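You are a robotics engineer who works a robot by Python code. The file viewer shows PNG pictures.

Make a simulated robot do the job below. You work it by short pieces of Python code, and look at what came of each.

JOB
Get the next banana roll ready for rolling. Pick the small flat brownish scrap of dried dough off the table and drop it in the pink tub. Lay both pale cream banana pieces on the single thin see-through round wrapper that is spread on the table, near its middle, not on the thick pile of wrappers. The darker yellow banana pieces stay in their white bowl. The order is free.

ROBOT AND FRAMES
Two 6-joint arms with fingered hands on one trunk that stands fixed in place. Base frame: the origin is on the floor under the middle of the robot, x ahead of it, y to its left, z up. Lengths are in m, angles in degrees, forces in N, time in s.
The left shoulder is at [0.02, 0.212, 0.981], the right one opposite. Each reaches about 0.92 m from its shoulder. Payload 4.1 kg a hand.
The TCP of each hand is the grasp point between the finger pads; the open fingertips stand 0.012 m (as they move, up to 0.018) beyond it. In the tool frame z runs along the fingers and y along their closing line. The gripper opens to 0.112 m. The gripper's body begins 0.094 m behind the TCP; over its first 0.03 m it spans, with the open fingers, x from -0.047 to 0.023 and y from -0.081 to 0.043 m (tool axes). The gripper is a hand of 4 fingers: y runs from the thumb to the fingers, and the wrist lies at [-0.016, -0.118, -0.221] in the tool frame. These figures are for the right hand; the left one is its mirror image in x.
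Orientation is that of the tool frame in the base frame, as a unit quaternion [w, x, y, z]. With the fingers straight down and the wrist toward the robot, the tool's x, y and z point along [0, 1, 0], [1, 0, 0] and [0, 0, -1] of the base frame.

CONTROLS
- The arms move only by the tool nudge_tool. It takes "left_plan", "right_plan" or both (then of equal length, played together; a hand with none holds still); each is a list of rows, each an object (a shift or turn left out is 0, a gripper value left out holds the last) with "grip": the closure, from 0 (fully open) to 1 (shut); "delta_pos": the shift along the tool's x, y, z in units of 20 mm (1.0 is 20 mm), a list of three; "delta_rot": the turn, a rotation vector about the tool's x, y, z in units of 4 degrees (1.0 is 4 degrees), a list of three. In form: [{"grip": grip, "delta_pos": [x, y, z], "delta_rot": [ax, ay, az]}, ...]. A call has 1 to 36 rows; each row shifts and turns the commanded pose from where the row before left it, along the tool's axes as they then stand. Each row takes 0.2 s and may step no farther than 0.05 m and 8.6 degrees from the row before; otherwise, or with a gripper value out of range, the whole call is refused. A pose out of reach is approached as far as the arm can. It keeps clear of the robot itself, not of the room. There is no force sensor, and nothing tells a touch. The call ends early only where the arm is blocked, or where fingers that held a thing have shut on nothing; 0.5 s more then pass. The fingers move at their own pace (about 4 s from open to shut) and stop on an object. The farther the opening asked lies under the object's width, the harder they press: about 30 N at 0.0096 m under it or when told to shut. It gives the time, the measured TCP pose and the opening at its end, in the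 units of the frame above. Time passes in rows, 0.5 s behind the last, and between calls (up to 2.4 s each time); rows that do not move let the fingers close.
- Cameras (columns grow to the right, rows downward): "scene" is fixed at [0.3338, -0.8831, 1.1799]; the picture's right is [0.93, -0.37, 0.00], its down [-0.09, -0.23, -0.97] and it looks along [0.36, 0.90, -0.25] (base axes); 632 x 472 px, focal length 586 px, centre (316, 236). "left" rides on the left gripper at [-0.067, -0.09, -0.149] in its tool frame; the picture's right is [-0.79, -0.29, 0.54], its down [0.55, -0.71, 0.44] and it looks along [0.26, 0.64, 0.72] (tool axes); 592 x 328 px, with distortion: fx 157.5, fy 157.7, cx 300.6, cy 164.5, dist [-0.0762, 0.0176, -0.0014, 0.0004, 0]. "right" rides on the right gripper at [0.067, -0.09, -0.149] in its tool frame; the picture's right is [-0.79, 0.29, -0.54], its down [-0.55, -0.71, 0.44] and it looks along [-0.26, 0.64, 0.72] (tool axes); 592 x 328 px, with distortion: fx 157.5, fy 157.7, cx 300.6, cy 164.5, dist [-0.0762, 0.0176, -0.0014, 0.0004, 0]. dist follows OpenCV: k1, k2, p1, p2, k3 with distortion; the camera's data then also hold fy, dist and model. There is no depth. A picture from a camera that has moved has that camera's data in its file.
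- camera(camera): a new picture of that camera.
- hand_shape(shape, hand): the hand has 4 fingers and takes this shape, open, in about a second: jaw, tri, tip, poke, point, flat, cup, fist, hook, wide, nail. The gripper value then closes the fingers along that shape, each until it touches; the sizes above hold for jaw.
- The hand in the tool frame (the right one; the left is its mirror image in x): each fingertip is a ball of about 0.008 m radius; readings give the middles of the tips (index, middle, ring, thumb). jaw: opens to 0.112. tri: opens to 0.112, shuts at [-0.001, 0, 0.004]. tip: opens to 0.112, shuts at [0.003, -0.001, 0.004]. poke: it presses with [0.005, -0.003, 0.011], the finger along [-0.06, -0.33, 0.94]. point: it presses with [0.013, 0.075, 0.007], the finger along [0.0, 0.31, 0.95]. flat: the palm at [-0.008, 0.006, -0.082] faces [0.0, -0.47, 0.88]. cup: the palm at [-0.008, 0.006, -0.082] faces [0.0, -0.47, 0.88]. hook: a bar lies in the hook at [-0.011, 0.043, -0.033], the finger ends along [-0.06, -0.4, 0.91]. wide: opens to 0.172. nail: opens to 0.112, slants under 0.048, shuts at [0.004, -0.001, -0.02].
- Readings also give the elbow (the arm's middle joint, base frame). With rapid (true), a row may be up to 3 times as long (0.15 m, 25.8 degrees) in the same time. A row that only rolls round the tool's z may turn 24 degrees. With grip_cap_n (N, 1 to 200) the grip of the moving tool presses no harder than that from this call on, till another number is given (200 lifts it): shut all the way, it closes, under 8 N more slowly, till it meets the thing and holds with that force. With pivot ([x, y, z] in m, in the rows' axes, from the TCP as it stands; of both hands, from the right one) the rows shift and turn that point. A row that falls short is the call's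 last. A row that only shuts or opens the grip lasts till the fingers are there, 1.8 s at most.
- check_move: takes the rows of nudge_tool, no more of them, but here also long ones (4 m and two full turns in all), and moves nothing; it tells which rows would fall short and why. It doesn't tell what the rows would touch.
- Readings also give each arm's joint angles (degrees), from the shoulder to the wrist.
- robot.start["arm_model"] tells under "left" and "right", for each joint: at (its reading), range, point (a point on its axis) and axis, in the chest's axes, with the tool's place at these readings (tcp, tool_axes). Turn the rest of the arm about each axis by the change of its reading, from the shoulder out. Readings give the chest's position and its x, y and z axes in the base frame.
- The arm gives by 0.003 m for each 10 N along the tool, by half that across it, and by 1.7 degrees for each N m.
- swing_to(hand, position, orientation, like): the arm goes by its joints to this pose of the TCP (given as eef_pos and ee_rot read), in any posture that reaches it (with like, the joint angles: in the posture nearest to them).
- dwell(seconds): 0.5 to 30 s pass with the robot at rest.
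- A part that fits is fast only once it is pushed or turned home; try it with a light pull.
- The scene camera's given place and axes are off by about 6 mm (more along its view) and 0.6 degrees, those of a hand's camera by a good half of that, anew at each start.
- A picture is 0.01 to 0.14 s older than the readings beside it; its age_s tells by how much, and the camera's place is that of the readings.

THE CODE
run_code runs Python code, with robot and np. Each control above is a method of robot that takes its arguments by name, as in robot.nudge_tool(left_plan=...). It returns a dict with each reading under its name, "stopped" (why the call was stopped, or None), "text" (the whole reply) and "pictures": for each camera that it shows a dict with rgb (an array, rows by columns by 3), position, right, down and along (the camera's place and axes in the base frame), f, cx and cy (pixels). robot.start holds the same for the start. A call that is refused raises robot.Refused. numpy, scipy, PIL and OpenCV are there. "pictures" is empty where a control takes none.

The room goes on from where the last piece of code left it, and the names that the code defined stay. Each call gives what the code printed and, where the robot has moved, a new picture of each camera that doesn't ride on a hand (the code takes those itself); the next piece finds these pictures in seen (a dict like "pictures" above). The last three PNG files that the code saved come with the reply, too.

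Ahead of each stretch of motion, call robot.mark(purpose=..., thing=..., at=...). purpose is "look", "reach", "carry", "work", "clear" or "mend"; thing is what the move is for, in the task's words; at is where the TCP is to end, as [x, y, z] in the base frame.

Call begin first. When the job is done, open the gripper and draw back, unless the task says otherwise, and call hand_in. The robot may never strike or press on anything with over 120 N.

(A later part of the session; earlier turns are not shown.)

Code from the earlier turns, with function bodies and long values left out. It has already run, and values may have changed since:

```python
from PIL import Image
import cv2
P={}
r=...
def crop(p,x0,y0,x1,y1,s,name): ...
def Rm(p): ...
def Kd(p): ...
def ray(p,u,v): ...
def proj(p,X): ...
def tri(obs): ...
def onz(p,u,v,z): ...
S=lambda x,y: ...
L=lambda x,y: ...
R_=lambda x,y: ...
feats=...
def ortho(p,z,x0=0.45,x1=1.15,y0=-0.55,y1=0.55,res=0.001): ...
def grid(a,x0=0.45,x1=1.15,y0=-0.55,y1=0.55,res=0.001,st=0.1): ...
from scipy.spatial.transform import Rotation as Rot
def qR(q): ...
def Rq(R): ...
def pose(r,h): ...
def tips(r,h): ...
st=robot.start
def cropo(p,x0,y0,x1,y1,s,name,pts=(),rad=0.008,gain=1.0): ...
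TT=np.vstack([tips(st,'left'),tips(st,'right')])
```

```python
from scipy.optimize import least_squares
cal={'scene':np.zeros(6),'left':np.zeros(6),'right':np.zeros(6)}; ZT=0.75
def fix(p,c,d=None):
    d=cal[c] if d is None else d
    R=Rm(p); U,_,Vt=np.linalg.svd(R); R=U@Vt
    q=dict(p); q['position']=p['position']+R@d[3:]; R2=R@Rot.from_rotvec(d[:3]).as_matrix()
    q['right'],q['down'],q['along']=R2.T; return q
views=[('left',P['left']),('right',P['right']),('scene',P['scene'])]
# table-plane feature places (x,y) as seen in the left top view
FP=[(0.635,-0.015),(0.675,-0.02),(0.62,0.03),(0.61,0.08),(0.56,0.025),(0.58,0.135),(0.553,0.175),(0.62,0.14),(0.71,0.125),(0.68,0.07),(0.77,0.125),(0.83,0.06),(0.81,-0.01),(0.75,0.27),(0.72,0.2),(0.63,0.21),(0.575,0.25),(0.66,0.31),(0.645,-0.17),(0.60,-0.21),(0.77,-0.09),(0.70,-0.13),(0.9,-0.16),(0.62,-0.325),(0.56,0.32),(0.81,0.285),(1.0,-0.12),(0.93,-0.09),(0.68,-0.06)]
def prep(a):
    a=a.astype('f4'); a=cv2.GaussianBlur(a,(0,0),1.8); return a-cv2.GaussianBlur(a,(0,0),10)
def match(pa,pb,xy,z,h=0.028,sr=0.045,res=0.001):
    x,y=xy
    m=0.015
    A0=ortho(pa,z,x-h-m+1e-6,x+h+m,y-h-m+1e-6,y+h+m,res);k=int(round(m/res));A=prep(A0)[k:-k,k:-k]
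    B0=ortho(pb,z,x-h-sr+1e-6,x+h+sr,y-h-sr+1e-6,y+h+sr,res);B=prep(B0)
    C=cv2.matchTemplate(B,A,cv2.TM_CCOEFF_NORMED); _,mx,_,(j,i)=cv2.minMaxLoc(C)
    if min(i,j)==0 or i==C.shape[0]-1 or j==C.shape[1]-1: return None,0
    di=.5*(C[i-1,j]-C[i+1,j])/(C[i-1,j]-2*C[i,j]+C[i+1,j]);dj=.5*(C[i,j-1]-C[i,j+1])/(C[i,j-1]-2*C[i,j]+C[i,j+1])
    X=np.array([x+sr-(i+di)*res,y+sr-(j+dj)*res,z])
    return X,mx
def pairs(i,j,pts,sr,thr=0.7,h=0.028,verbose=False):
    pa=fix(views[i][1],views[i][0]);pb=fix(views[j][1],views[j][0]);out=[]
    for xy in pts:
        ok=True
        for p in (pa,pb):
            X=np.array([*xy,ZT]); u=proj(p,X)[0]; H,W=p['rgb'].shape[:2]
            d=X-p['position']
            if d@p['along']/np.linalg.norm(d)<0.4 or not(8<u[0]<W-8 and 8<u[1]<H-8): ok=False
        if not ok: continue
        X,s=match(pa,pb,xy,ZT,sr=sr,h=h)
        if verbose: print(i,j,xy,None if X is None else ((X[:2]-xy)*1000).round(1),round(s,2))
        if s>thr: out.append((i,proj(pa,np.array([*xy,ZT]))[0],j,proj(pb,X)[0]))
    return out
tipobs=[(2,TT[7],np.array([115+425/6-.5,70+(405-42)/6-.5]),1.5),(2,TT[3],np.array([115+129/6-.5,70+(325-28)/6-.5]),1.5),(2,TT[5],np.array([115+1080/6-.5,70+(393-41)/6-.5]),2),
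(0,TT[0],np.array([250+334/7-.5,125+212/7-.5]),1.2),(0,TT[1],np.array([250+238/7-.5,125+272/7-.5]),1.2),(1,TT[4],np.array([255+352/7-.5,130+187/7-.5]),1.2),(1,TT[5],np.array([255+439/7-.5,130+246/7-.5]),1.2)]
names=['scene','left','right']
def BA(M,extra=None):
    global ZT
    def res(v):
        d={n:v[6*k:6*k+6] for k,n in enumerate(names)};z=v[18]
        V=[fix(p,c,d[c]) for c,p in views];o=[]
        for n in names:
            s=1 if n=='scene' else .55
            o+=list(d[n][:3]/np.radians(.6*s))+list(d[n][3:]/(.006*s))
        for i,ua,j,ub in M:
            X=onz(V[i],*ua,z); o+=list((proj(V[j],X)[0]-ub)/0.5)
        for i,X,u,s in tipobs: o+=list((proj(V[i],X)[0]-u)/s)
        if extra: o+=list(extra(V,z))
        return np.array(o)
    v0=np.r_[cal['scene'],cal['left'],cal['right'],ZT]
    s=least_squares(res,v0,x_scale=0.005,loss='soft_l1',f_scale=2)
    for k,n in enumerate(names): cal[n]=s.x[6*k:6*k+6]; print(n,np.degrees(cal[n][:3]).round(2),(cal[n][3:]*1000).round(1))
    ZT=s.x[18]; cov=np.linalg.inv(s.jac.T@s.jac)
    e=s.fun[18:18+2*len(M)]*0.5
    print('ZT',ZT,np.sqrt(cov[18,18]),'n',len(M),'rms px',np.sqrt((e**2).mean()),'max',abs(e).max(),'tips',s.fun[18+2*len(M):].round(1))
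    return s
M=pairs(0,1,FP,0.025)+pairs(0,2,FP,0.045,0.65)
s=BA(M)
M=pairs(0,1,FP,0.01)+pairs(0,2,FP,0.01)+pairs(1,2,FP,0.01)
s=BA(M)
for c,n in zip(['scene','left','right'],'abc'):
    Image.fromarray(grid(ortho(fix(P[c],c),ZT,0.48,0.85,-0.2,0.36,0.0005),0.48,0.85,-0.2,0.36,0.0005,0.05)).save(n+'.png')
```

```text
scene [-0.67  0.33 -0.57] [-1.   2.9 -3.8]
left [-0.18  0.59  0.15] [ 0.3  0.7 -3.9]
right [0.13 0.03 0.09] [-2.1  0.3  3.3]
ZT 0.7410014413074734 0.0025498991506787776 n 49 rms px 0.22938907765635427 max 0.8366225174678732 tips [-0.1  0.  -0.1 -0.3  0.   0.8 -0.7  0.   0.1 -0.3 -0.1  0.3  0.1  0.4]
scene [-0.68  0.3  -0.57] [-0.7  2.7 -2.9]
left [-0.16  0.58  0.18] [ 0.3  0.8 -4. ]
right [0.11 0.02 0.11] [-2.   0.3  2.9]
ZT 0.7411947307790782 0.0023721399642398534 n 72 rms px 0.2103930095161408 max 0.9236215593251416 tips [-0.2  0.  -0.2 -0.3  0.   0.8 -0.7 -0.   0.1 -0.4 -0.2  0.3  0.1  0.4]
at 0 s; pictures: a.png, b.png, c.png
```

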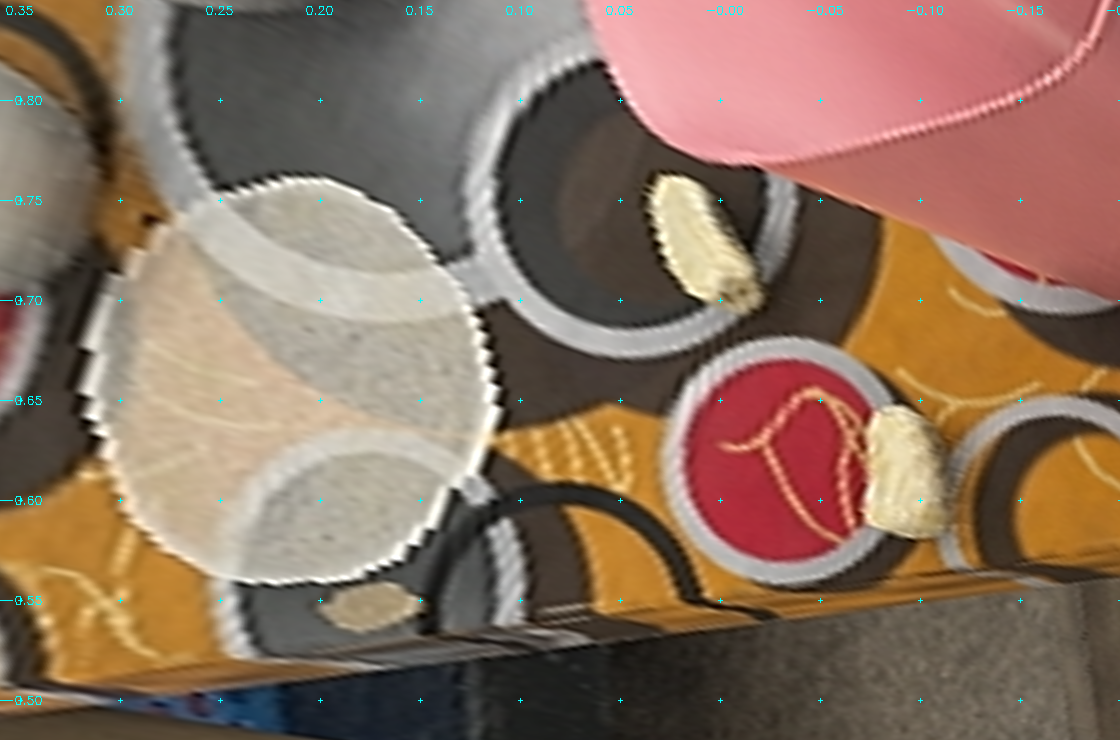

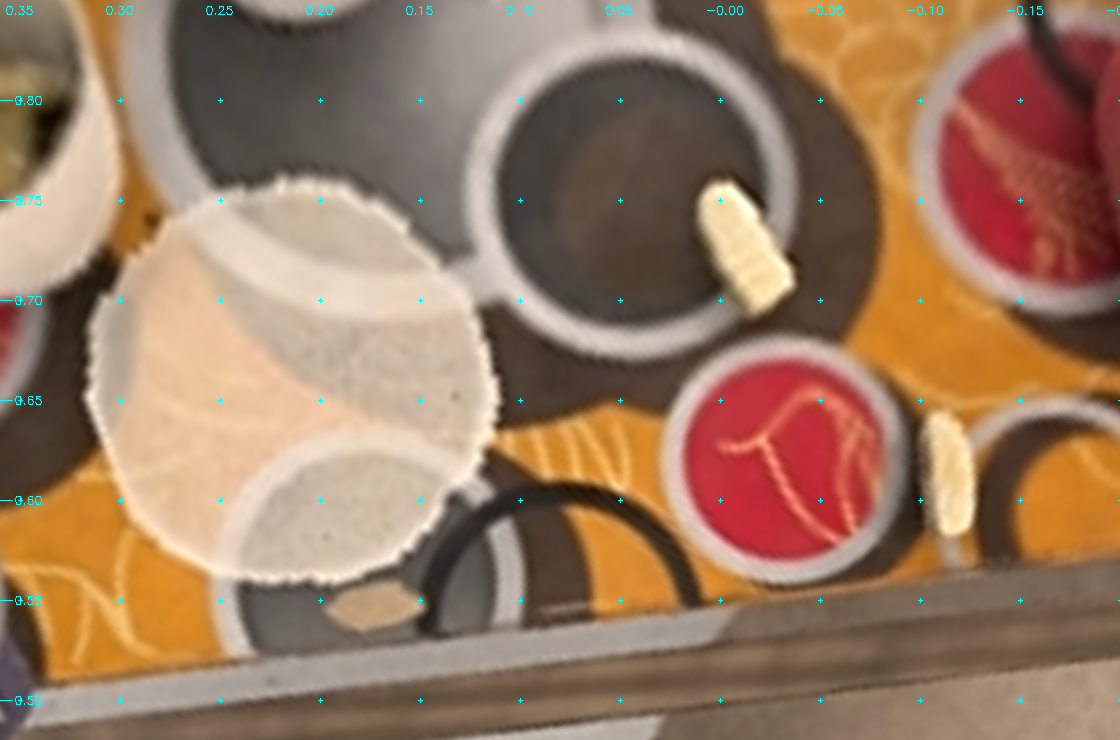

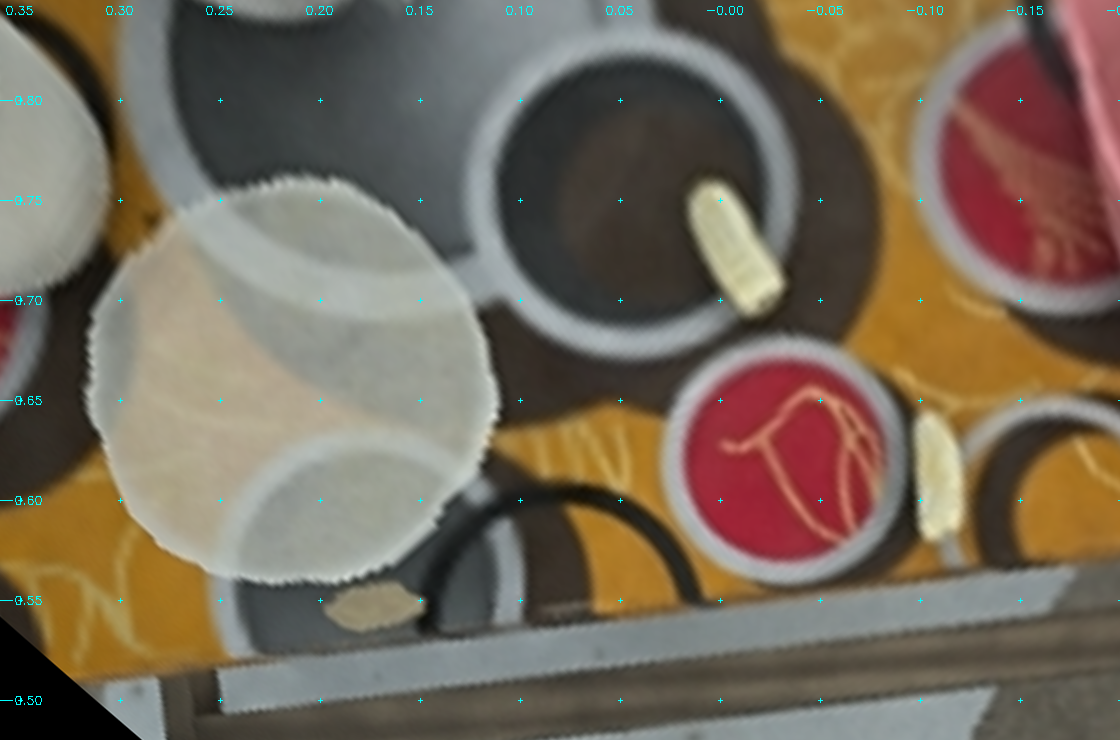

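```python
F={c:fix(P[c],c) for c in P}
ims=[]
for z in (0.87,):
    ims.append(np.hstack([grid(ortho(F[c],z,0.58,0.95,-0.44,-0.08,0.001),0.58,0.95,-0.44,-0.08,0.001,0.05) for c in F]))
Image.fromarray(np.vstack(ims)).save('a.png')
def blob(p,xy,z,h=0.06,res=0.0005):
    x,y=xy;a=ortho(p,z,x-h+1e-6,x+h,y-h+1e-6,y+h,res).astype(float)
    m=((a[...,1]>150)&(a[...,1]-a[...,2]>12)&(a[...,2]>95)).astype('u1')
    m=cv2.morphologyEx(m,cv2.MORPH_OPEN,np.ones((13,13),'u1'))
    n,l,stt,ce=cv2.connectedComponentsWithStats(m);k=1+np.argmax(stt[1:,4])
    i,j=np.nonzero(l==k);Q=np.c_[x+h-i*res,y+h-j*res];c=Q.mean(0);w,v=np.linalg.eigh(np.cov(Q.T));ax=v[:,1]*np.sign(v[0,1])
    return c,np.degrees(np.arctan2(ax[1],ax[0])),np.ptp(Q@v,axis=0),proj(p,np.r_[c,z])[0]
for nm,xy in (('b1',(0.725,-0.005)),('b2',(0.612,-0.108))):
    o=[]
    for c in F:
        b=blob(F[c],xy,ZT+0.008);print(nm,c,b[0].round(4),round(b[1],1),b[2].round(4));o.append((F[c],*b[3]))
    print(tri(o))
AM=robot.start['arm_model'];CH=np.array(st['chest position'])
def fk(h,q,full=False):
    m=AM[h];R=np.eye(3);t=np.zeros(3);pts=[]
    for a,p,q0,qq in zip(m['axis'],m['point'],m['at'],q):
        a=np.array(a);p=np.array(p);pts.append(R@p+t+CH)
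        if np.linalg.norm(a)<.5: continue
        Rj=Rot.from_rotvec(a/np.linalg.norm(a)*np.radians(qq-q0)).as_matrix()
        t=R@(p-Rj@p)+t;R=R@Rj
    T=R@np.array(m['tcp'])+t+CH;RR=R@np.array(m['tool_axes']).T
    return (T,RR,pts) if full else (T,RR)
def ik(h,T,R,q0):
    idx=[0,1,3,4,5,6];rg=np.array(AM[h]['range'])[idx]
    def f(v):
        q=np.zeros(7);q[idx]=v;t,r=fk(h,q);return np.r_[(t-T)*10,Rot.from_matrix(r.T@R).as_rotvec()]
    s=least_squares(f,np.clip(np.array(q0)[idx],rg[:,0]+1e-3,rg[:,1]-1e-3),bounds=(rg[:,0],rg[:,1]));q=np.zeros(7);q[idx]=s.x
    return q,np.linalg.norm(s.fun)
R0=np.array([[0,1,0],[1,0,0],[0,0,-1.]])
def Ry(yaw,tx=0,ty=0): return Rot.from_euler('z',yaw,degrees=True).as_matrix()@R0@Rot.from_euler('xy',[tx,ty],degrees=True).as_matrix()
for h,T,y in [('left',(0.61,-0.108,0.755),-87),('left',(0.72,-0.006,0.755),-65),('left',(0.72,-0.006,0.80),-65),('left',(0.658,0.213,0.755),-65),('left',(0.658,0.213,0.80),-45),('left',(0.658,0.213,0.80),-20),('right',(0.546,0.173,0.73),7),('right',(0.74,-0.25,0.90),0),('right',(0.72,-0.006,0.755),115),('right',(0.72,-0.006,0.755),-65)]:
    q,e=ik(h,np.array(T),Ry(y),AM[h]['at']);print(h,T,y,q.round(0),round(e,4),fk(h,q,True)[2][3].round(3))
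```

```text
b1 scene [ 0.7232 -0.0035] 27.6 [0.0353 0.0664]
b1 left [ 0.7223 -0.0098] 29.0 [0.0314 0.0656]
b1 right [ 0.7215 -0.009 ] 27.7 [0.0276 0.0652]
(array([ 0.72052923, -0.00928149,  0.75173152]), [0.0003, 0.0003, 0.0005])
b2 scene [ 0.6088 -0.1036] 2.7 [0.0354 0.0642]
b2 left [ 0.6152 -0.1162] -20.0 [0.0466 0.0775]
b2 right [ 0.6082 -0.1099] 4.1 [0.0228 0.0626]
(array([ 0.60813174, -0.11119418,  0.75492481]), [0.0026, 0.0044, 0.0021])
left (0.61, -0.108, 0.755) -87 [ -12.   76.    0.   53. -158.  -48.   90.] 0.0 [0.382 0.159 1.061]
left (0.72, -0.006, 0.755) -65 [  -3.   87.    0.   18. -164.  -58.  109.] 0.0387 [0.393 0.187 0.969]
left (0.72, -0.006, 0.8) -65 [  -4.   83.    0.   19. -164.  -60.  110.] 0.0463 [0.393 0.19  0.997]
left (0.658, 0.213, 0.755) -65 [  16.   61.    0.   64. -156.  -47.   81.] 0.0 [0.352 0.349 1.086]
left (0.658, 0.213, 0.8) -45 [  13.   51.    0.   79. -153.  -29.   95.] 0.0 [0.325 0.349 1.148]
left (0.658, 0.213, 0.8) -20 [  5.  46.   0.  99. -93.   2.  62.] 0.0 [0.312 0.314 1.191]
right (0.546, 0.173, 0.73) 7 [ -36.   69.    0.   97. -107.   33.  126.] 0.0 [ 0.311 -0.047  1.147]
right (0.74, -0.25, 0.9) 0 [ -5.  51.   0.  64. -37.  33.  23.] 0.0 [ 0.333 -0.259  1.18 ]
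right (0.72, -0.006, 0.755) 115 [  -2.   87.    0.   17. -162.  -70.   64.] 0.4044 [ 0.394 -0.195  0.967]
right (0.72, -0.006, 0.755) -65 [-27.  93.   0.  24. -58.  75. 109.] 0.132 [ 0.35  -0.035  0.983]
at 0 s; pictures: a.png
```

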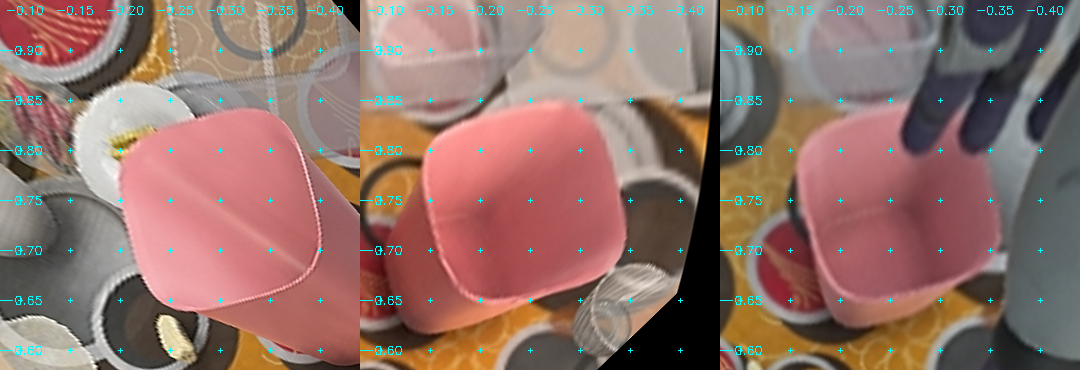

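```python
from scipy.spatial.transform import Slerp
from scipy.special import comb
cmd={h:(np.array(st[h+'_eef_pos'],float),R0.copy()) for h in ('left','right')}
last=st
def ss(t): t=np.clip(t,0,1); return t*t*(3-2*t)
def bez(C,s):
    C=np.array(C,float);n=len(C)-1
    return sum(comb(n,k)*s**k*(1-s)**(n-k)*C[k] for k in range(n+1))
def path(T0,Ra,via,T1,Rb,n,r0=0,r1=1):
    C=[T0,*via,T1];u=np.linspace(0,1,400);Q=np.array([bez(C,x) for x in u]);l=np.r_[0,np.cumsum(np.linalg.norm(np.diff(Q,axis=0),axis=1))];l=l/max(l[-1],1e-12)
    sl=Slerp([0,1],Rot.from_matrix([Ra,Rb]));out=[]
    for k in range(1,n+1):
        t=k/n;out.append((bez(C,np.interp(ss(t),l,u)),sl(ss((t-r0)/(r1-r0))).as_matrix()))
    return out
def rows(h,ps,g=None):
    T,R=cmd[h];o=[]
    for k,(T2,R2) in enumerate(ps):
        d={'delta_pos':(R.T@(T2-T)/0.02).tolist(),'delta_rot':(np.degrees(Rot.from_matrix(R.T@R2).as_rotvec())/4).tolist()}
        if g is not None: d['grip']=float(g[k] if np.ndim(g) else g)
        o.append(d);T,R=T2,R2
    return o
def sim(h,ps,q=None,every=2):
    q=np.array(last[h+'_joint angles'],float) if q is None else q
    for k,(T,R) in enumerate(ps):
        q,e=ik(h,T,R,q)
        if k%every==0 or k==len(ps)-1: print(k,T.round(3),q.round(0),round(e,4),'elbow',fk(h,q,True)[2][3].round(2))
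    return q
def lim(rw): print('max step',max(np.linalg.norm(r['delta_pos']) for r in rw)*.02,max(np.linalg.norm(r['delta_rot']) for r in rw)*4)
def show(r,h):
    T,R=pose(r,h)
    print('stopped',r['stopped'],'t',r['time_s'],h,T,'err mm',((T-cmd[h][0])*1000).round(1),'rot err',np.degrees(Rot.from_matrix(cmd[h][1].T@R).as_rotvec()).round(2),'w',r[h+'_grip_width'],'q',r[h+'_joint angles'])
    print('tips tool',r[h+'_fingertips']);print('tips base',tips(r,h).round(4).tolist())
def go(plans,**kw):
    global last
    r=robot.nudge_tool(**{h+'_plan':rows(h,*v) for h,v in plans.items()},**kw)
    for h,v in plans.items(): cmd[h]=v[0][-1]
    last=r
    for h in plans: show(r,h)
    if r['stopped']: print(r['text'])
    return r
def snap(c):
    p=robot.camera(camera=c)['pictures'][c];return p
b2=np.array([0.6075,-0.110]);b1=np.array([0.7205,-0.0093])
Rb2=Ry(-86)
T1=np.r_[b2,ZT+0.075]
ps=path(*cmd['left'],[(0.55,0.08,1.0),(0.6075,-0.10,0.90)],T1,Rb2,20,0,0.85)
q=sim('left',ps);rw=rows('left',ps,0.5);lim(rw)
print(robot.check_move(left_plan=rw)['text'])
for ty in (-8,-5,5,8): print(ty,ik('left',np.r_[b1,0.757],Ry(-62,0,ty),q))
```

```text
0 [0.497 0.212 1.103] [-23.   7.   0. 106. -42.  45.  40.] 0.0 elbow [0.09 0.31 1.33]
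2 [0.504 0.194 1.089] [-23.   9.   0. 106. -39.  41.  34.] 0.0 elbow [0.11 0.3  1.33]
4 [0.517 0.16  1.064] [-22.  13.   0. 105. -32.  36.  20.] 0.0 elbow [0.13 0.29 1.33]
6 [0.533 0.116 1.032] [-23.  20.   0. 100. -19.  33.  -1.] 0.0 elbow [0.17 0.27 1.32]
8 [0.552 0.064 0.996] [-23.  29.   0.  91.  -3.  35. -26.] 0.0 elbow [0.22 0.24 1.3 ]
10 [0.57  0.011 0.957] [-23.  40.   0.  79.   8.  41. -46.] 0.0 elbow [0.26 0.2  1.26]
12 [ 0.586 -0.038  0.917] [-24.  51.   0.  65.  14.  49. -59.] 0.0 elbow [0.31 0.16 1.22]
14 [ 0.599 -0.078  0.878] [-25.  61.   0.  52.  16.  57. -66.] 0.0 elbow [0.33 0.13 1.17]
16 [ 0.606 -0.102  0.842] [-25.  69.   0.  44.  17.  59. -69.] 0.0 elbow [0.35 0.1  1.13]
18 [ 0.607 -0.11   0.819] [-25.  71.   0.  43.  17.  58. -70.] 0.0 elbow [0.35 0.1  1.11]
19 [ 0.608 -0.11   0.816] [-25.  72.   0.  43.  17.  57. -70.] 0.0 elbow [0.35 0.1  1.11]
max step 0.03412114729159172 7.579483004274382
every row is in reach
left fingertips at the last pose, as now bent (base frame): [[0.6, -0.173, 0.813], [0.623, -0.173, 0.813], [0.646, -0.171, 0.817], [0.603, -0.046, 0.815]]
-8 (array([-12.61161368,  88.15173308,   0.        ,   9.80144814,
        13.76403768,  61.60895724, -52.75520559]), np.float64(0.1285769907304646))
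-5 (array([-13.18774611,  88.09112714,   0.        ,  10.14776956,
        12.20412111,  61.13805595, -53.31021036]), np.float64(0.09354533032146167))
5 (array([-15.17343625,  81.11538224,   0.        ,  27.5798685 ,
         7.52450247,  48.90761902, -56.02146152]), np.float64(8.133408330155145e-10))
8 (array([-15.86179832,  77.45333497,   0.        ,  37.08518328,
         5.94450533,  41.03561541, -56.56650521]), np.float64(4.930454020596748e-13))
at 0 s; pictures: scene
```

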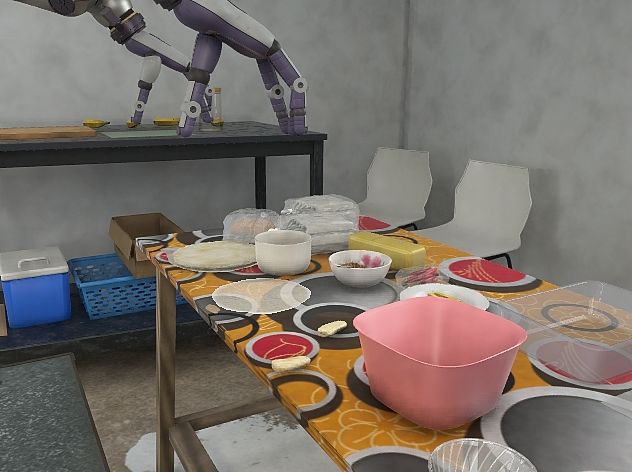

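```python
robot.mark(purpose='reach',thing='pale cream banana piece',at=[0.6075,-0.110,0.758])
last=robot.hand_shape(shape='tri',hand='left');show(last,'left')
ft=np.array(last['left_fingertips'])
if ft[2,1]<0.045:
    ps=path(*cmd['left'],[(0.55,0.08,1.0),(0.6075,-0.10,0.89)],np.r_[b2,ZT+0.065],Rb2,20,0,0.85)
    r=go({'left':(ps,np.minimum(np.arange(1,21)*0.04,0.58))},grip_cap_n=6)
    pl=snap('left');psn=snap('scene')
    cropo(fix(pl,'left'),200,100,420,300,5,'a.png',tips(r,'left'))
    cropo(fix(psn,'scene'),220,240,400,400,6,'b.png',tips(r,'left'))
```

```text
stopped None t 0.9 left [0.4957 0.2148 1.1053] err mm [0.  0.  0.1] rot err [0. 0. 0.] w 0.1118 q [-22.7, 6.6, 0.0, 105.6, -42.7, 45.6, 40.6]
tips tool [[-0.0125, 0.0631, 0.0049], [0.0104, 0.0638, 0.0038], [0.0279, -0.0176, -0.0368], [0.0002, -0.0641, 0.0022]]
tips base [[0.5588, 0.2023, 1.1004], [0.5595, 0.2252, 1.1015], [0.4781, 0.2427, 1.1421], [0.4316, 0.215, 1.1031]]
stopped None t 5.4 left [ 0.6082 -0.1101  0.8073] err mm [ 0.7 -0.1  1.1] rot err [0.  0.  0.1] w 0.0472 q [-24.7, 72.5, 0.0, 42.4, 17.2, 56.9, -70.2]
tips tool [[-0.0084, 0.0308, 0.0038], [0.0114, 0.031, 0.0042], [0.0266, -0.0209, -0.0453], [-0.0002, -0.032, 0.0029]]
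tips base [[0.6019, -0.1414, 0.8035], [0.6217, -0.1403, 0.8031], [0.6333, -0.0874, 0.8526], [0.6058, -0.0782, 0.8044]]
at 5 s; pictures: scene, a.png, b.png
```

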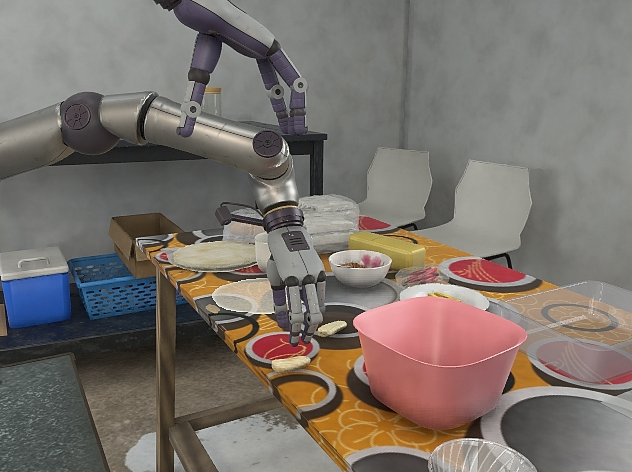

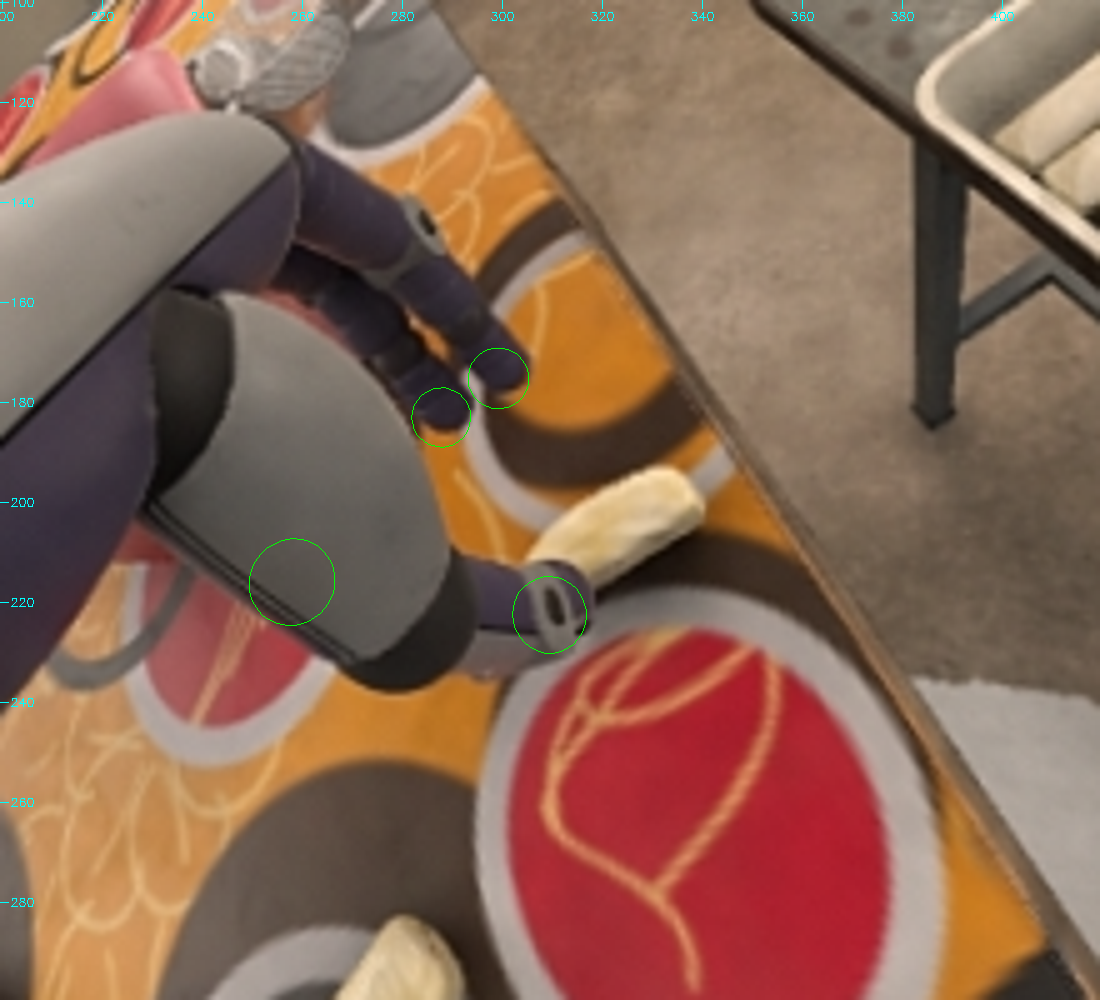

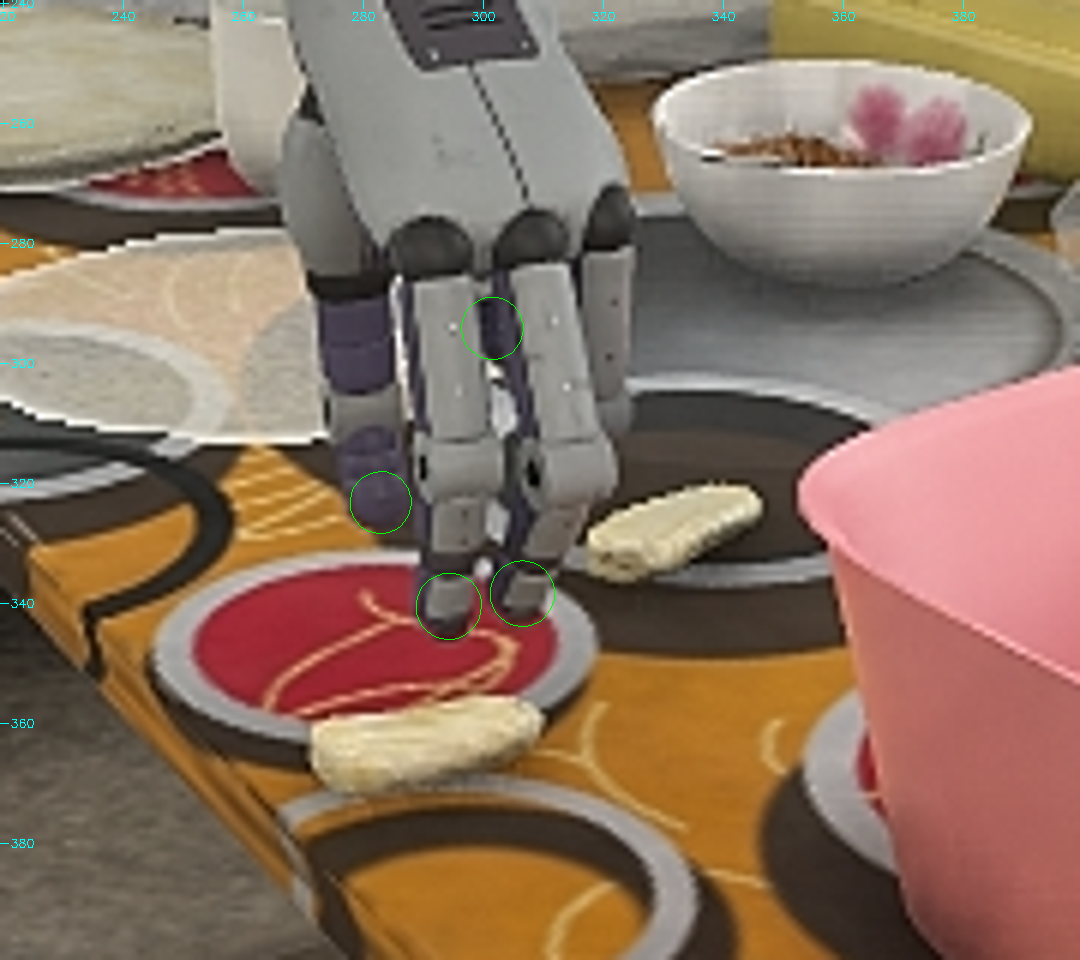

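```python
views.append(('left',pl))
FP3=[(0.635,-0.02),(0.675,-0.03),(0.62,0.02),(0.59,-0.05),(0.65,-0.055),(0.61,0.07),(0.57,0.02),(0.60,-0.215),(0.665,-0.07),(0.68,0.06),(0.72,-0.11),(0.76,-0.09),(0.64,0.04)]
M3=pairs(0,3,FP3,0.012,0.75,verbose=True)+pairs(1,3,FP3,0.012,0.75)
tipobs=[(i,X,u,sg*1.5) for i,X,u,sg in tipobs]
s=BA(M+M3)
a=[grid(ortho(fix(views[k][1],views[k][0]),ZT+0.009,0.54,0.80,-0.2,0.08,0.0005),0.54,0.80,-0.2,0.08,0.0005,0.02) for k in (3,1)]
Image.fromarray(np.hstack(a)).save('a.png')
```

```text
0 3 (0.635, -0.02) [-1.7 -3.2] 0.96
0 3 (0.675, -0.03) [-2.  -1.7] 0.96
0 3 (0.59, -0.05) [-1.5 -3.2] 0.98
0 3 (0.65, -0.055) [-1.8 -3.2] 0.97
0 3 (0.57, 0.02) [-2.8 -4.9] 0.77
0 3 (0.6, -0.215) [-3.1 -2.6] 0.81
0 3 (0.665, -0.07) [-1.5 -1.6] 0.83
0 3 (0.72, -0.11) [ 2.  -1.1] 0.47
0 3 (0.76, -0.09) [-2.3 -3.1] 0.97
scene [-0.68  0.16 -0.53] [ 0.7  3.4 -6.1]
left [-0.26  0.62  0.12] [ 0.5  1.5 -6.3]
right [ 0.06 -0.06 -0.02] [-0.7  1.1  1.5]
ZT 0.7405076825610861 0.0020590607662433727 n 88 rms px 0.29493370070384334 max 1.9481891479543947 tips [ 0.2  0.   0.5 -0.1  0.1  0.5 -0.6 -0.4  0.1 -0.7 -0.5 -0.2 -0.4 -0.1]
at 5 s; pictures: a.png
```

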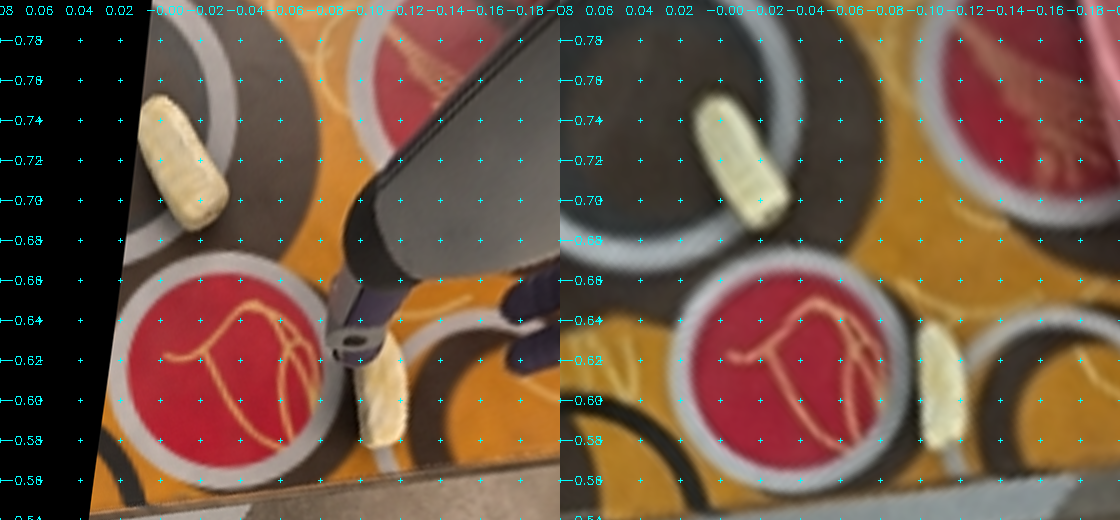

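```python
Tg=np.array([0.6068,-0.1110,0.7545])
ps=path(*cmd['left'],[],Tg,Rb2,6)
g=[0.58,0.58,0.6,0.62,0.64,0.66]
ps+= [ps[-1]]*2; g+=[1,1]
r=go({'left':(ps,g)},grip_cap_n=6)
pl=snap('left');psn=snap('scene')
cropo(fix(pl,'left'),240,140,380,260,7,'a.png')
cropo(fix(psn,'scene'),240,300,360,400,8,'b.png')
```

```text
stopped None t 9.1 left [ 0.608  -0.1109  0.756 ] err mm [1.2 0.1 1.5] rot err [0.  0.  0.1] w 0.0155 q [-23.2, 76.4, 0.0, 43.4, 18.4, 52.6, -73.6]
tips tool [[-0.0073, 0.0152, 0.0043], [0.0115, 0.0136, 0.0045], [0.0271, -0.0238, -0.0564], [0.0002, -0.0191, 0.0033]]
tips base [[0.6018, -0.1266, 0.7517], [0.6204, -0.1237, 0.7515], [0.6334, -0.0853, 0.8124], [0.6069, -0.0918, 0.7527]]
at 9 s; pictures: scene, a.png, b.png
```

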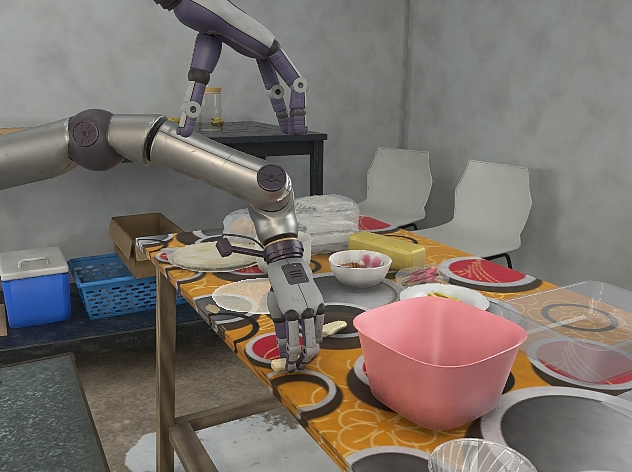

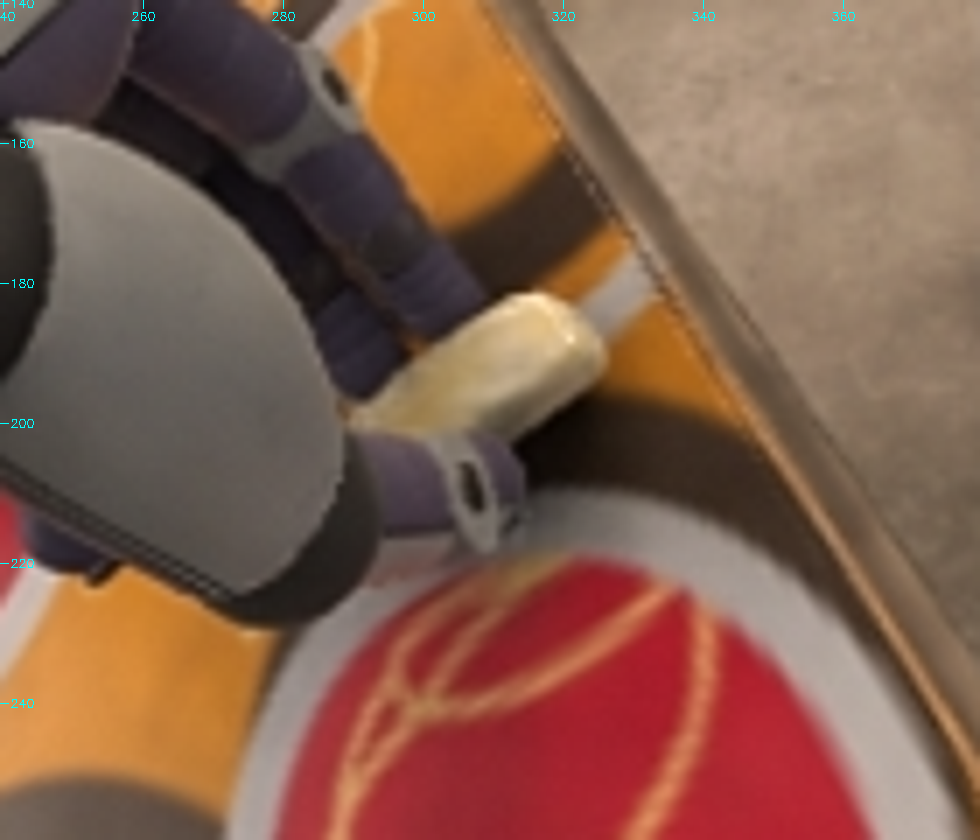

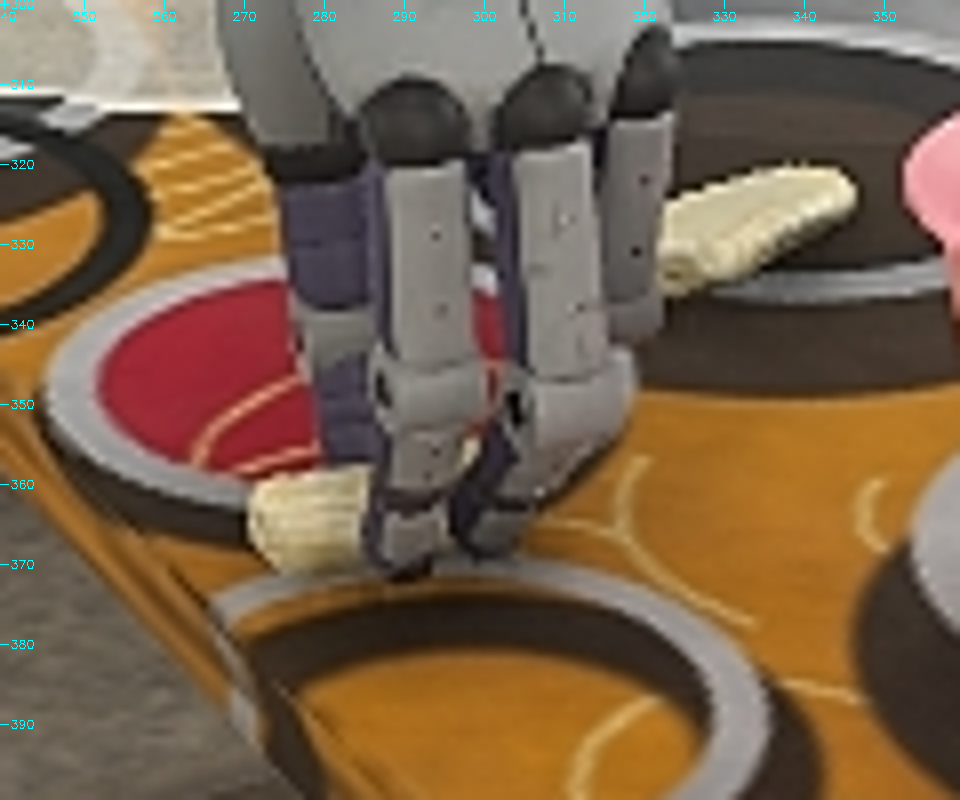

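```python
WC=np.array([0.659,0.213]);yawP=-72;dy=np.array([np.cos(np.radians(yawP)),np.sin(np.radians(yawP))])
pA=WC-0.0225*dy
robot.mark(purpose='carry',thing='pale cream banana piece',at=[*pA,0.756])
T0,Ra=cmd['left']
ps=path(T0,Ra,[T0+[0,0,0.06],T0+[0,0.01,0.09],np.r_[pA-[0,0.02],0.85],np.r_[pA,0.82]],np.r_[pA,0.772],Ry(yawP),18,0.15,0.85)
lim(rows('left',ps));sim('left',ps,every=4)
r=go({'left':(ps,None)})
pl=snap('left');psn=snap('scene')
Image.fromarray(pl['rgb']).resize((1184,656),Image.LANCZOS).save('a.png')
cropo(fix(psn,'scene'),190,230,330,330,8,'b.png')
```

```text
max step 0.03447588366930961 1.6526692981719433
0 [ 0.607 -0.111  0.758] [-23.  76.   0.  44.  18.  52. -74.] 0.0 elbow [0.36 0.09 1.08]
4 [ 0.612 -0.07   0.813] [-21.  68.   0.  48.  18.  56. -73.] 0.0 elbow [0.35 0.12 1.12]
8 [0.629 0.056 0.833] [-11.  60.   0.  55.  18.  57. -78.] 0.0 elbow [0.35 0.2  1.15]
12 [0.646 0.184 0.822] [  0.  58.   0.  50.  18.  62. -83.] 0.0 elbow [0.36 0.27 1.13]
16 [0.652 0.234 0.776] [  6.  63.   0.  45.  18.  64. -87.] 0.0 elbow [0.37 0.29 1.09]
17 [0.652 0.234 0.772] [  6.  64.   0.  45.  18.  63. -87.] 0.0 elbow [0.37 0.29 1.09]
stopped stopped in row 17 (left hand): the held thing left the tool; the commanded pose is now the measured one t 12.8 left [0.6505 0.235  0.7782] err mm [-1.5  0.6  6.2] rot err [-0.06 -0.36 -0.06] w 0.0 q [6.2, 63.2, 0.0, 44.5, 18.3, 64.3, -87.0]
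tips tool [[-0.0075, 0.0062, 0.0041], [0.0111, 0.005, 0.0042], [0.027, -0.0223, -0.0464], [-0.0001, -0.0101, 0.0034]]
tips base [[0.6453, 0.2268, 0.7742], [0.6626, 0.2337, 0.7739], [0.6695, 0.2647, 0.8244], [0.6473, 0.2446, 0.7748]]
time_s: 12.8
left_eef_pos: [0.6505, 0.235, 0.7782]
left_ee_rot: [0.001, 0.988, 0.157, -0.003]
left_grip_width: 0.0
left_shape: tri
left_fingertips: [[-0.0075, 0.0062, 0.0041], [0.0111, 0.005, 0.0042], [0.027, -0.0223, -0.0464], [-0.0001, -0.0101, 0.0034]]
left_joint angles: [6.2, 63.2, 0.0, 44.5, 18.3, 64.3, -87.0]
left_elbow: [0.3684, 0.2915, 1.0988]
right_eef_pos: [0.5112, -0.2039, 1.1206]
right_ee_rot: [0.0, 0.707, 0.707, 0.0]
right_grip_width: 0.1116
right_shape: jaw
right_fingertips: [[0.0125, 0.0627, 0.0038], [-0.0106, 0.0642, 0.0043], [-0.0344, 0.0641, -0.0001], [-0.0008, -0.0646, 0.0025]]
right_joint angles: [-24.1, 9.5, 0.0, 99.7, -41.3, 48.7, 39.2]
right_elbow: [0.1072, -0.298, 1.3345]
left joints allow a turn about the tool's z of: [10.0, -40.0]
chest position: [0.0005, -0.0007, 0.9805]
chest axes: [[1.0, 0.0, 0.0], [0.0, 1.0, 0.0], [0.0, 0.0, 1.0]]
stopped in row 17 (left hand): the held thing left the tool; the commanded pose is now the measured one
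at 13 s; pictures: scene, a.png, b.png
```

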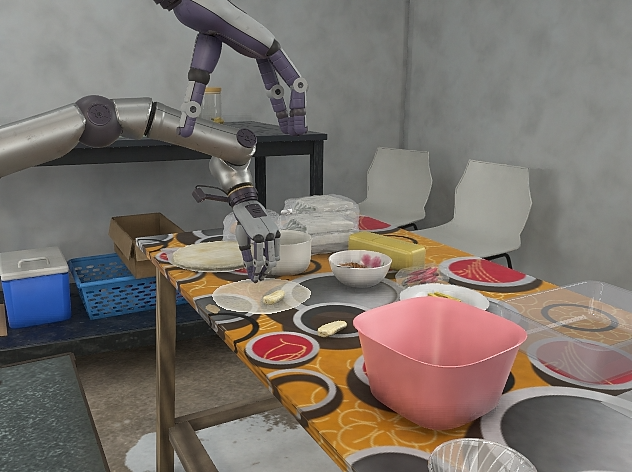

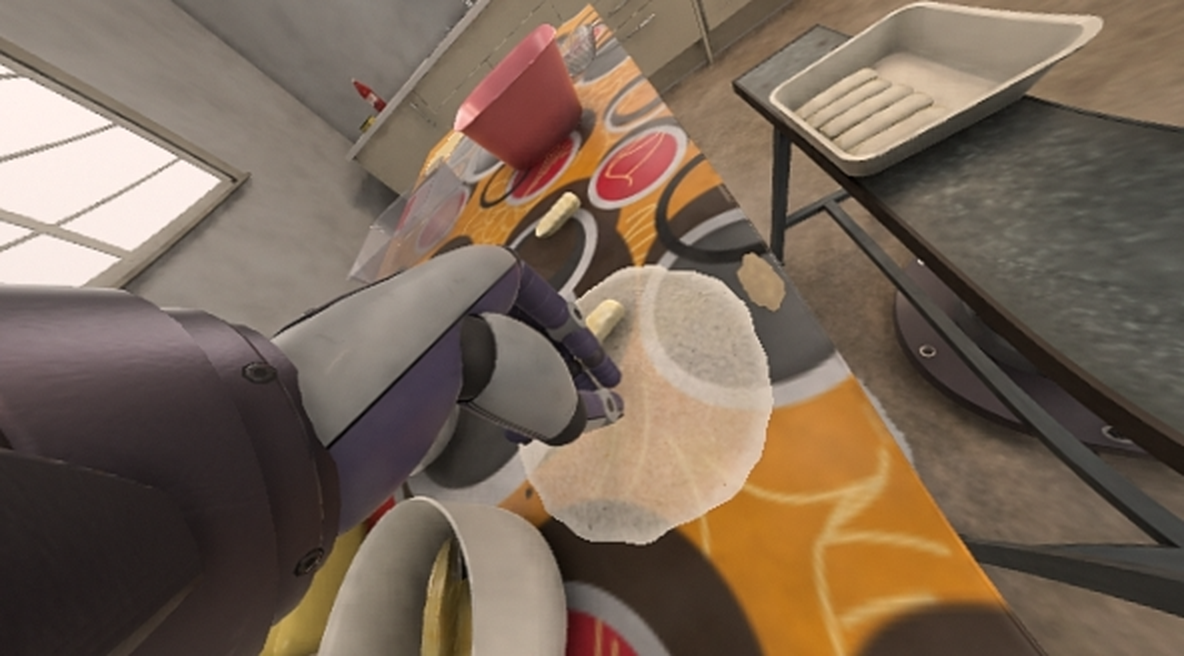

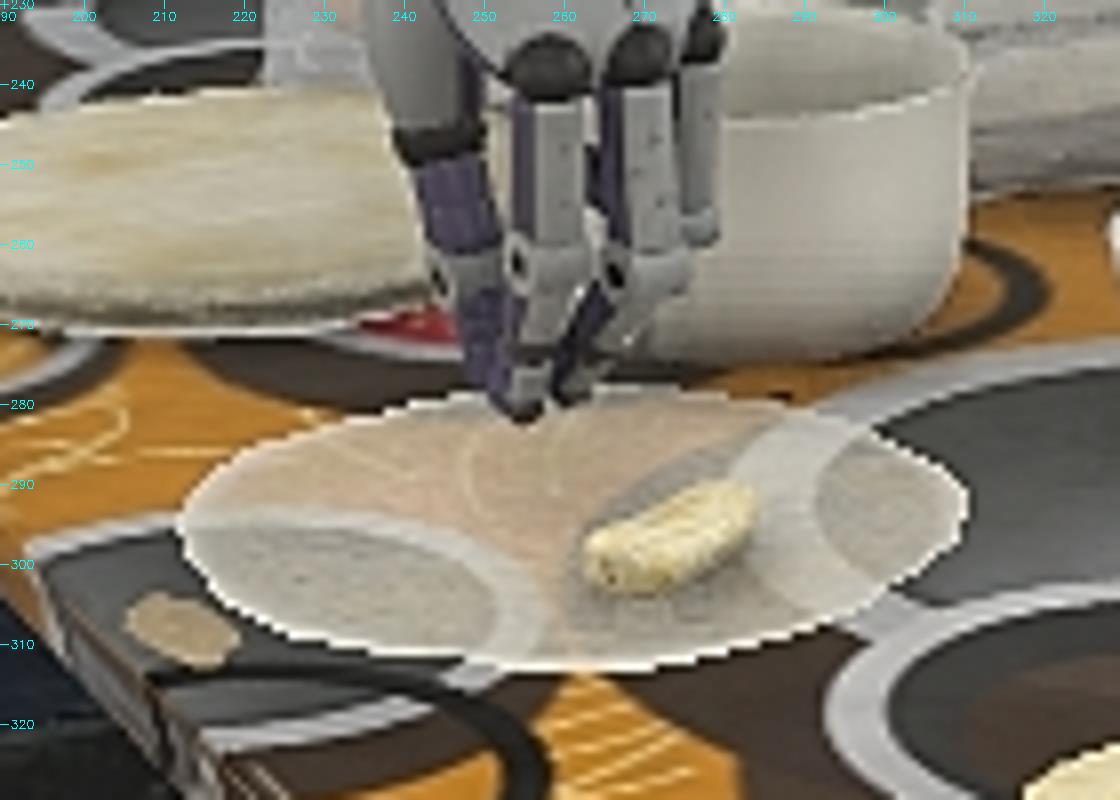

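```python
cmd['left']=pose(last,'left')
views.append(('left',pl))
FP4=[(0.547,0.173),(0.56,0.13),(0.60,0.10),(0.62,0.07),(0.59,0.03),(0.635,-0.02),(0.575,0.25),(0.56,0.315),(0.62,0.21),(0.66,0.31),(0.62,0.30),(0.61,0.135),(0.67,-0.03),(0.55,0.245),(0.70,0.30)]
M4=pairs(1,4,FP4,0.01,0.8,h=0.022,verbose=True)+pairs(0,4,FP4,0.01,0.8,h=0.022)
nuis={}
def BA(M,tipw=True):
    global ZT
    hv=[k for k,(c,p) in enumerate(views) if c!='scene']
    def res(v):
        d={n:v[6*k:6*k+6] for k,n in enumerate(names)};z=v[18];nu={k:v[19+6*a:25+6*a] for a,k in enumerate(hv)}
        V=[fix(p,c,d[c]+nu.get(k,0)) for k,(c,p) in enumerate(views)];o=[]
        for n in names:
            s=1 if n=='scene' else .55
            o+=list(d[n][:3]/np.radians(.6*s))+list(d[n][3:]/(np.array([.006,.006,.009])*s))
        for i,ua,j,ub in M:
            Xa=onz(V[i],*ua,z);Xb=onz(V[j],*ub,z)
            if views[j][0]=='scene': o+=list((proj(V[j],Xa)[0]-ub)/0.5)
            else: o+=list((Xa-Xb)[:2]/0.0008)
        for i,X,u,s in tipobs: o+=list((proj(V[i],X)[0]-u)/s)
        for k in hv: o+=list(nu[k][:3]/np.radians(.1))+list(nu[k][3:]/.0007)
        return np.array(o)
    v0=np.r_[cal['scene'],cal['left'],cal['right'],ZT,np.concatenate([nuis.get(k,np.zeros(6)) for k in hv])]
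    s=least_squares(res,v0,x_scale=0.005,loss='soft_l1',f_scale=1.5,max_nfev=15)
    for k,n in enumerate(names): cal[n]=s.x[6*k:6*k+6]; print(n,np.degrees(cal[n][:3]).round(2),(cal[n][3:]*1000).round(1))
    for a,k in enumerate(hv): nuis[k]=s.x[19+6*a:25+6*a]; print(' view',k,np.degrees(nuis[k][:3]).round(2),(nuis[k][3:]*1000).round(1))
    ZT=s.x[18]; cov=np.linalg.inv(s.jac.T@s.jac);e=s.fun[18:18+2*len(M)]
    print('ZT',ZT,np.sqrt(cov[18,18]),'n',len(M),'rms',np.sqrt((e**2).mean()),'max',abs(e).max())
    return s
def V(k): return fix(views[k][1],views[k][0],cal[views[k][0]]+nuis.get(k,0))
s=BA(M+M3+M4)
bx=(0.5,0.78,0.08,0.34,0.0005)
Image.fromarray(np.hstack([grid(ortho(p,ZT+0.009,*bx),*bx,0.02) for p in (V(4),fix(psn,'scene'))])).save('a.png')
Image.fromarray(np.hstack([grid(ortho(p,ZT+0.001,*bx),*bx,0.02) for p in (V(4),V(1))])).save('b.png')
cropo(V(4),255,85,335,180,10,'c.png')
```

```text
1 4 (0.547, 0.173) [2.8 0.8] 0.96
1 4 (0.56, 0.13) [3.2 1.4] 0.96
1 4 (0.6, 0.1) [2.2 2.2] 0.98
1 4 (0.62, 0.07) [2.  2.2] 0.98
1 4 (0.59, 0.03) [2.7 3.2] 0.99
1 4 (0.635, -0.02) [1.5 3.5] 0.95
1 4 (0.575, 0.25) [2.7 1.3] 0.98
1 4 (0.56, 0.315) [2.9 1.7] 0.94
1 4 (0.62, 0.21) [3.  0.4] 0.96
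1 4 (0.66, 0.31) [2.1 0.8] 0.98
1 4 (0.62, 0.3) [2.7 1.1] 0.98
1 4 (0.61, 0.135) [2.6 1.8] 0.97
1 4 (0.67, -0.03) [1.2 3.7] 0.98
1 4 (0.55, 0.245) [2.7 1.4] 0.98
1 4 (0.7, 0.3) [-0.2  0.8] 0.97
scene [-0.7  0.4 -0.5] [-1.9  3.3 -8.2]
left [-0.05  0.57  0.24] [ 0.6  1.6 -5.9]
right [0.01 0.09 0.15] [-1.   1.2  1.3]
 view 0 [-0.01  0.03  0.02] [-0.1 -0.2  0.3]
 view 1 [0.   0.01 0.01] [-0.   0.1  0. ]
 view 3 [-0.03  0.01  0.02] [-0.3  0.7  0.2]
 view 4 [ 0.04 -0.   -0.02] [ 0.4 -0.4 -0.7]
ZT 0.7398766424453492 0.0018343981127242742 n 118 rms 0.5897732490048757 max 3.1248074698865533
at 13 s; pictures: a.png, b.png, c.png
```

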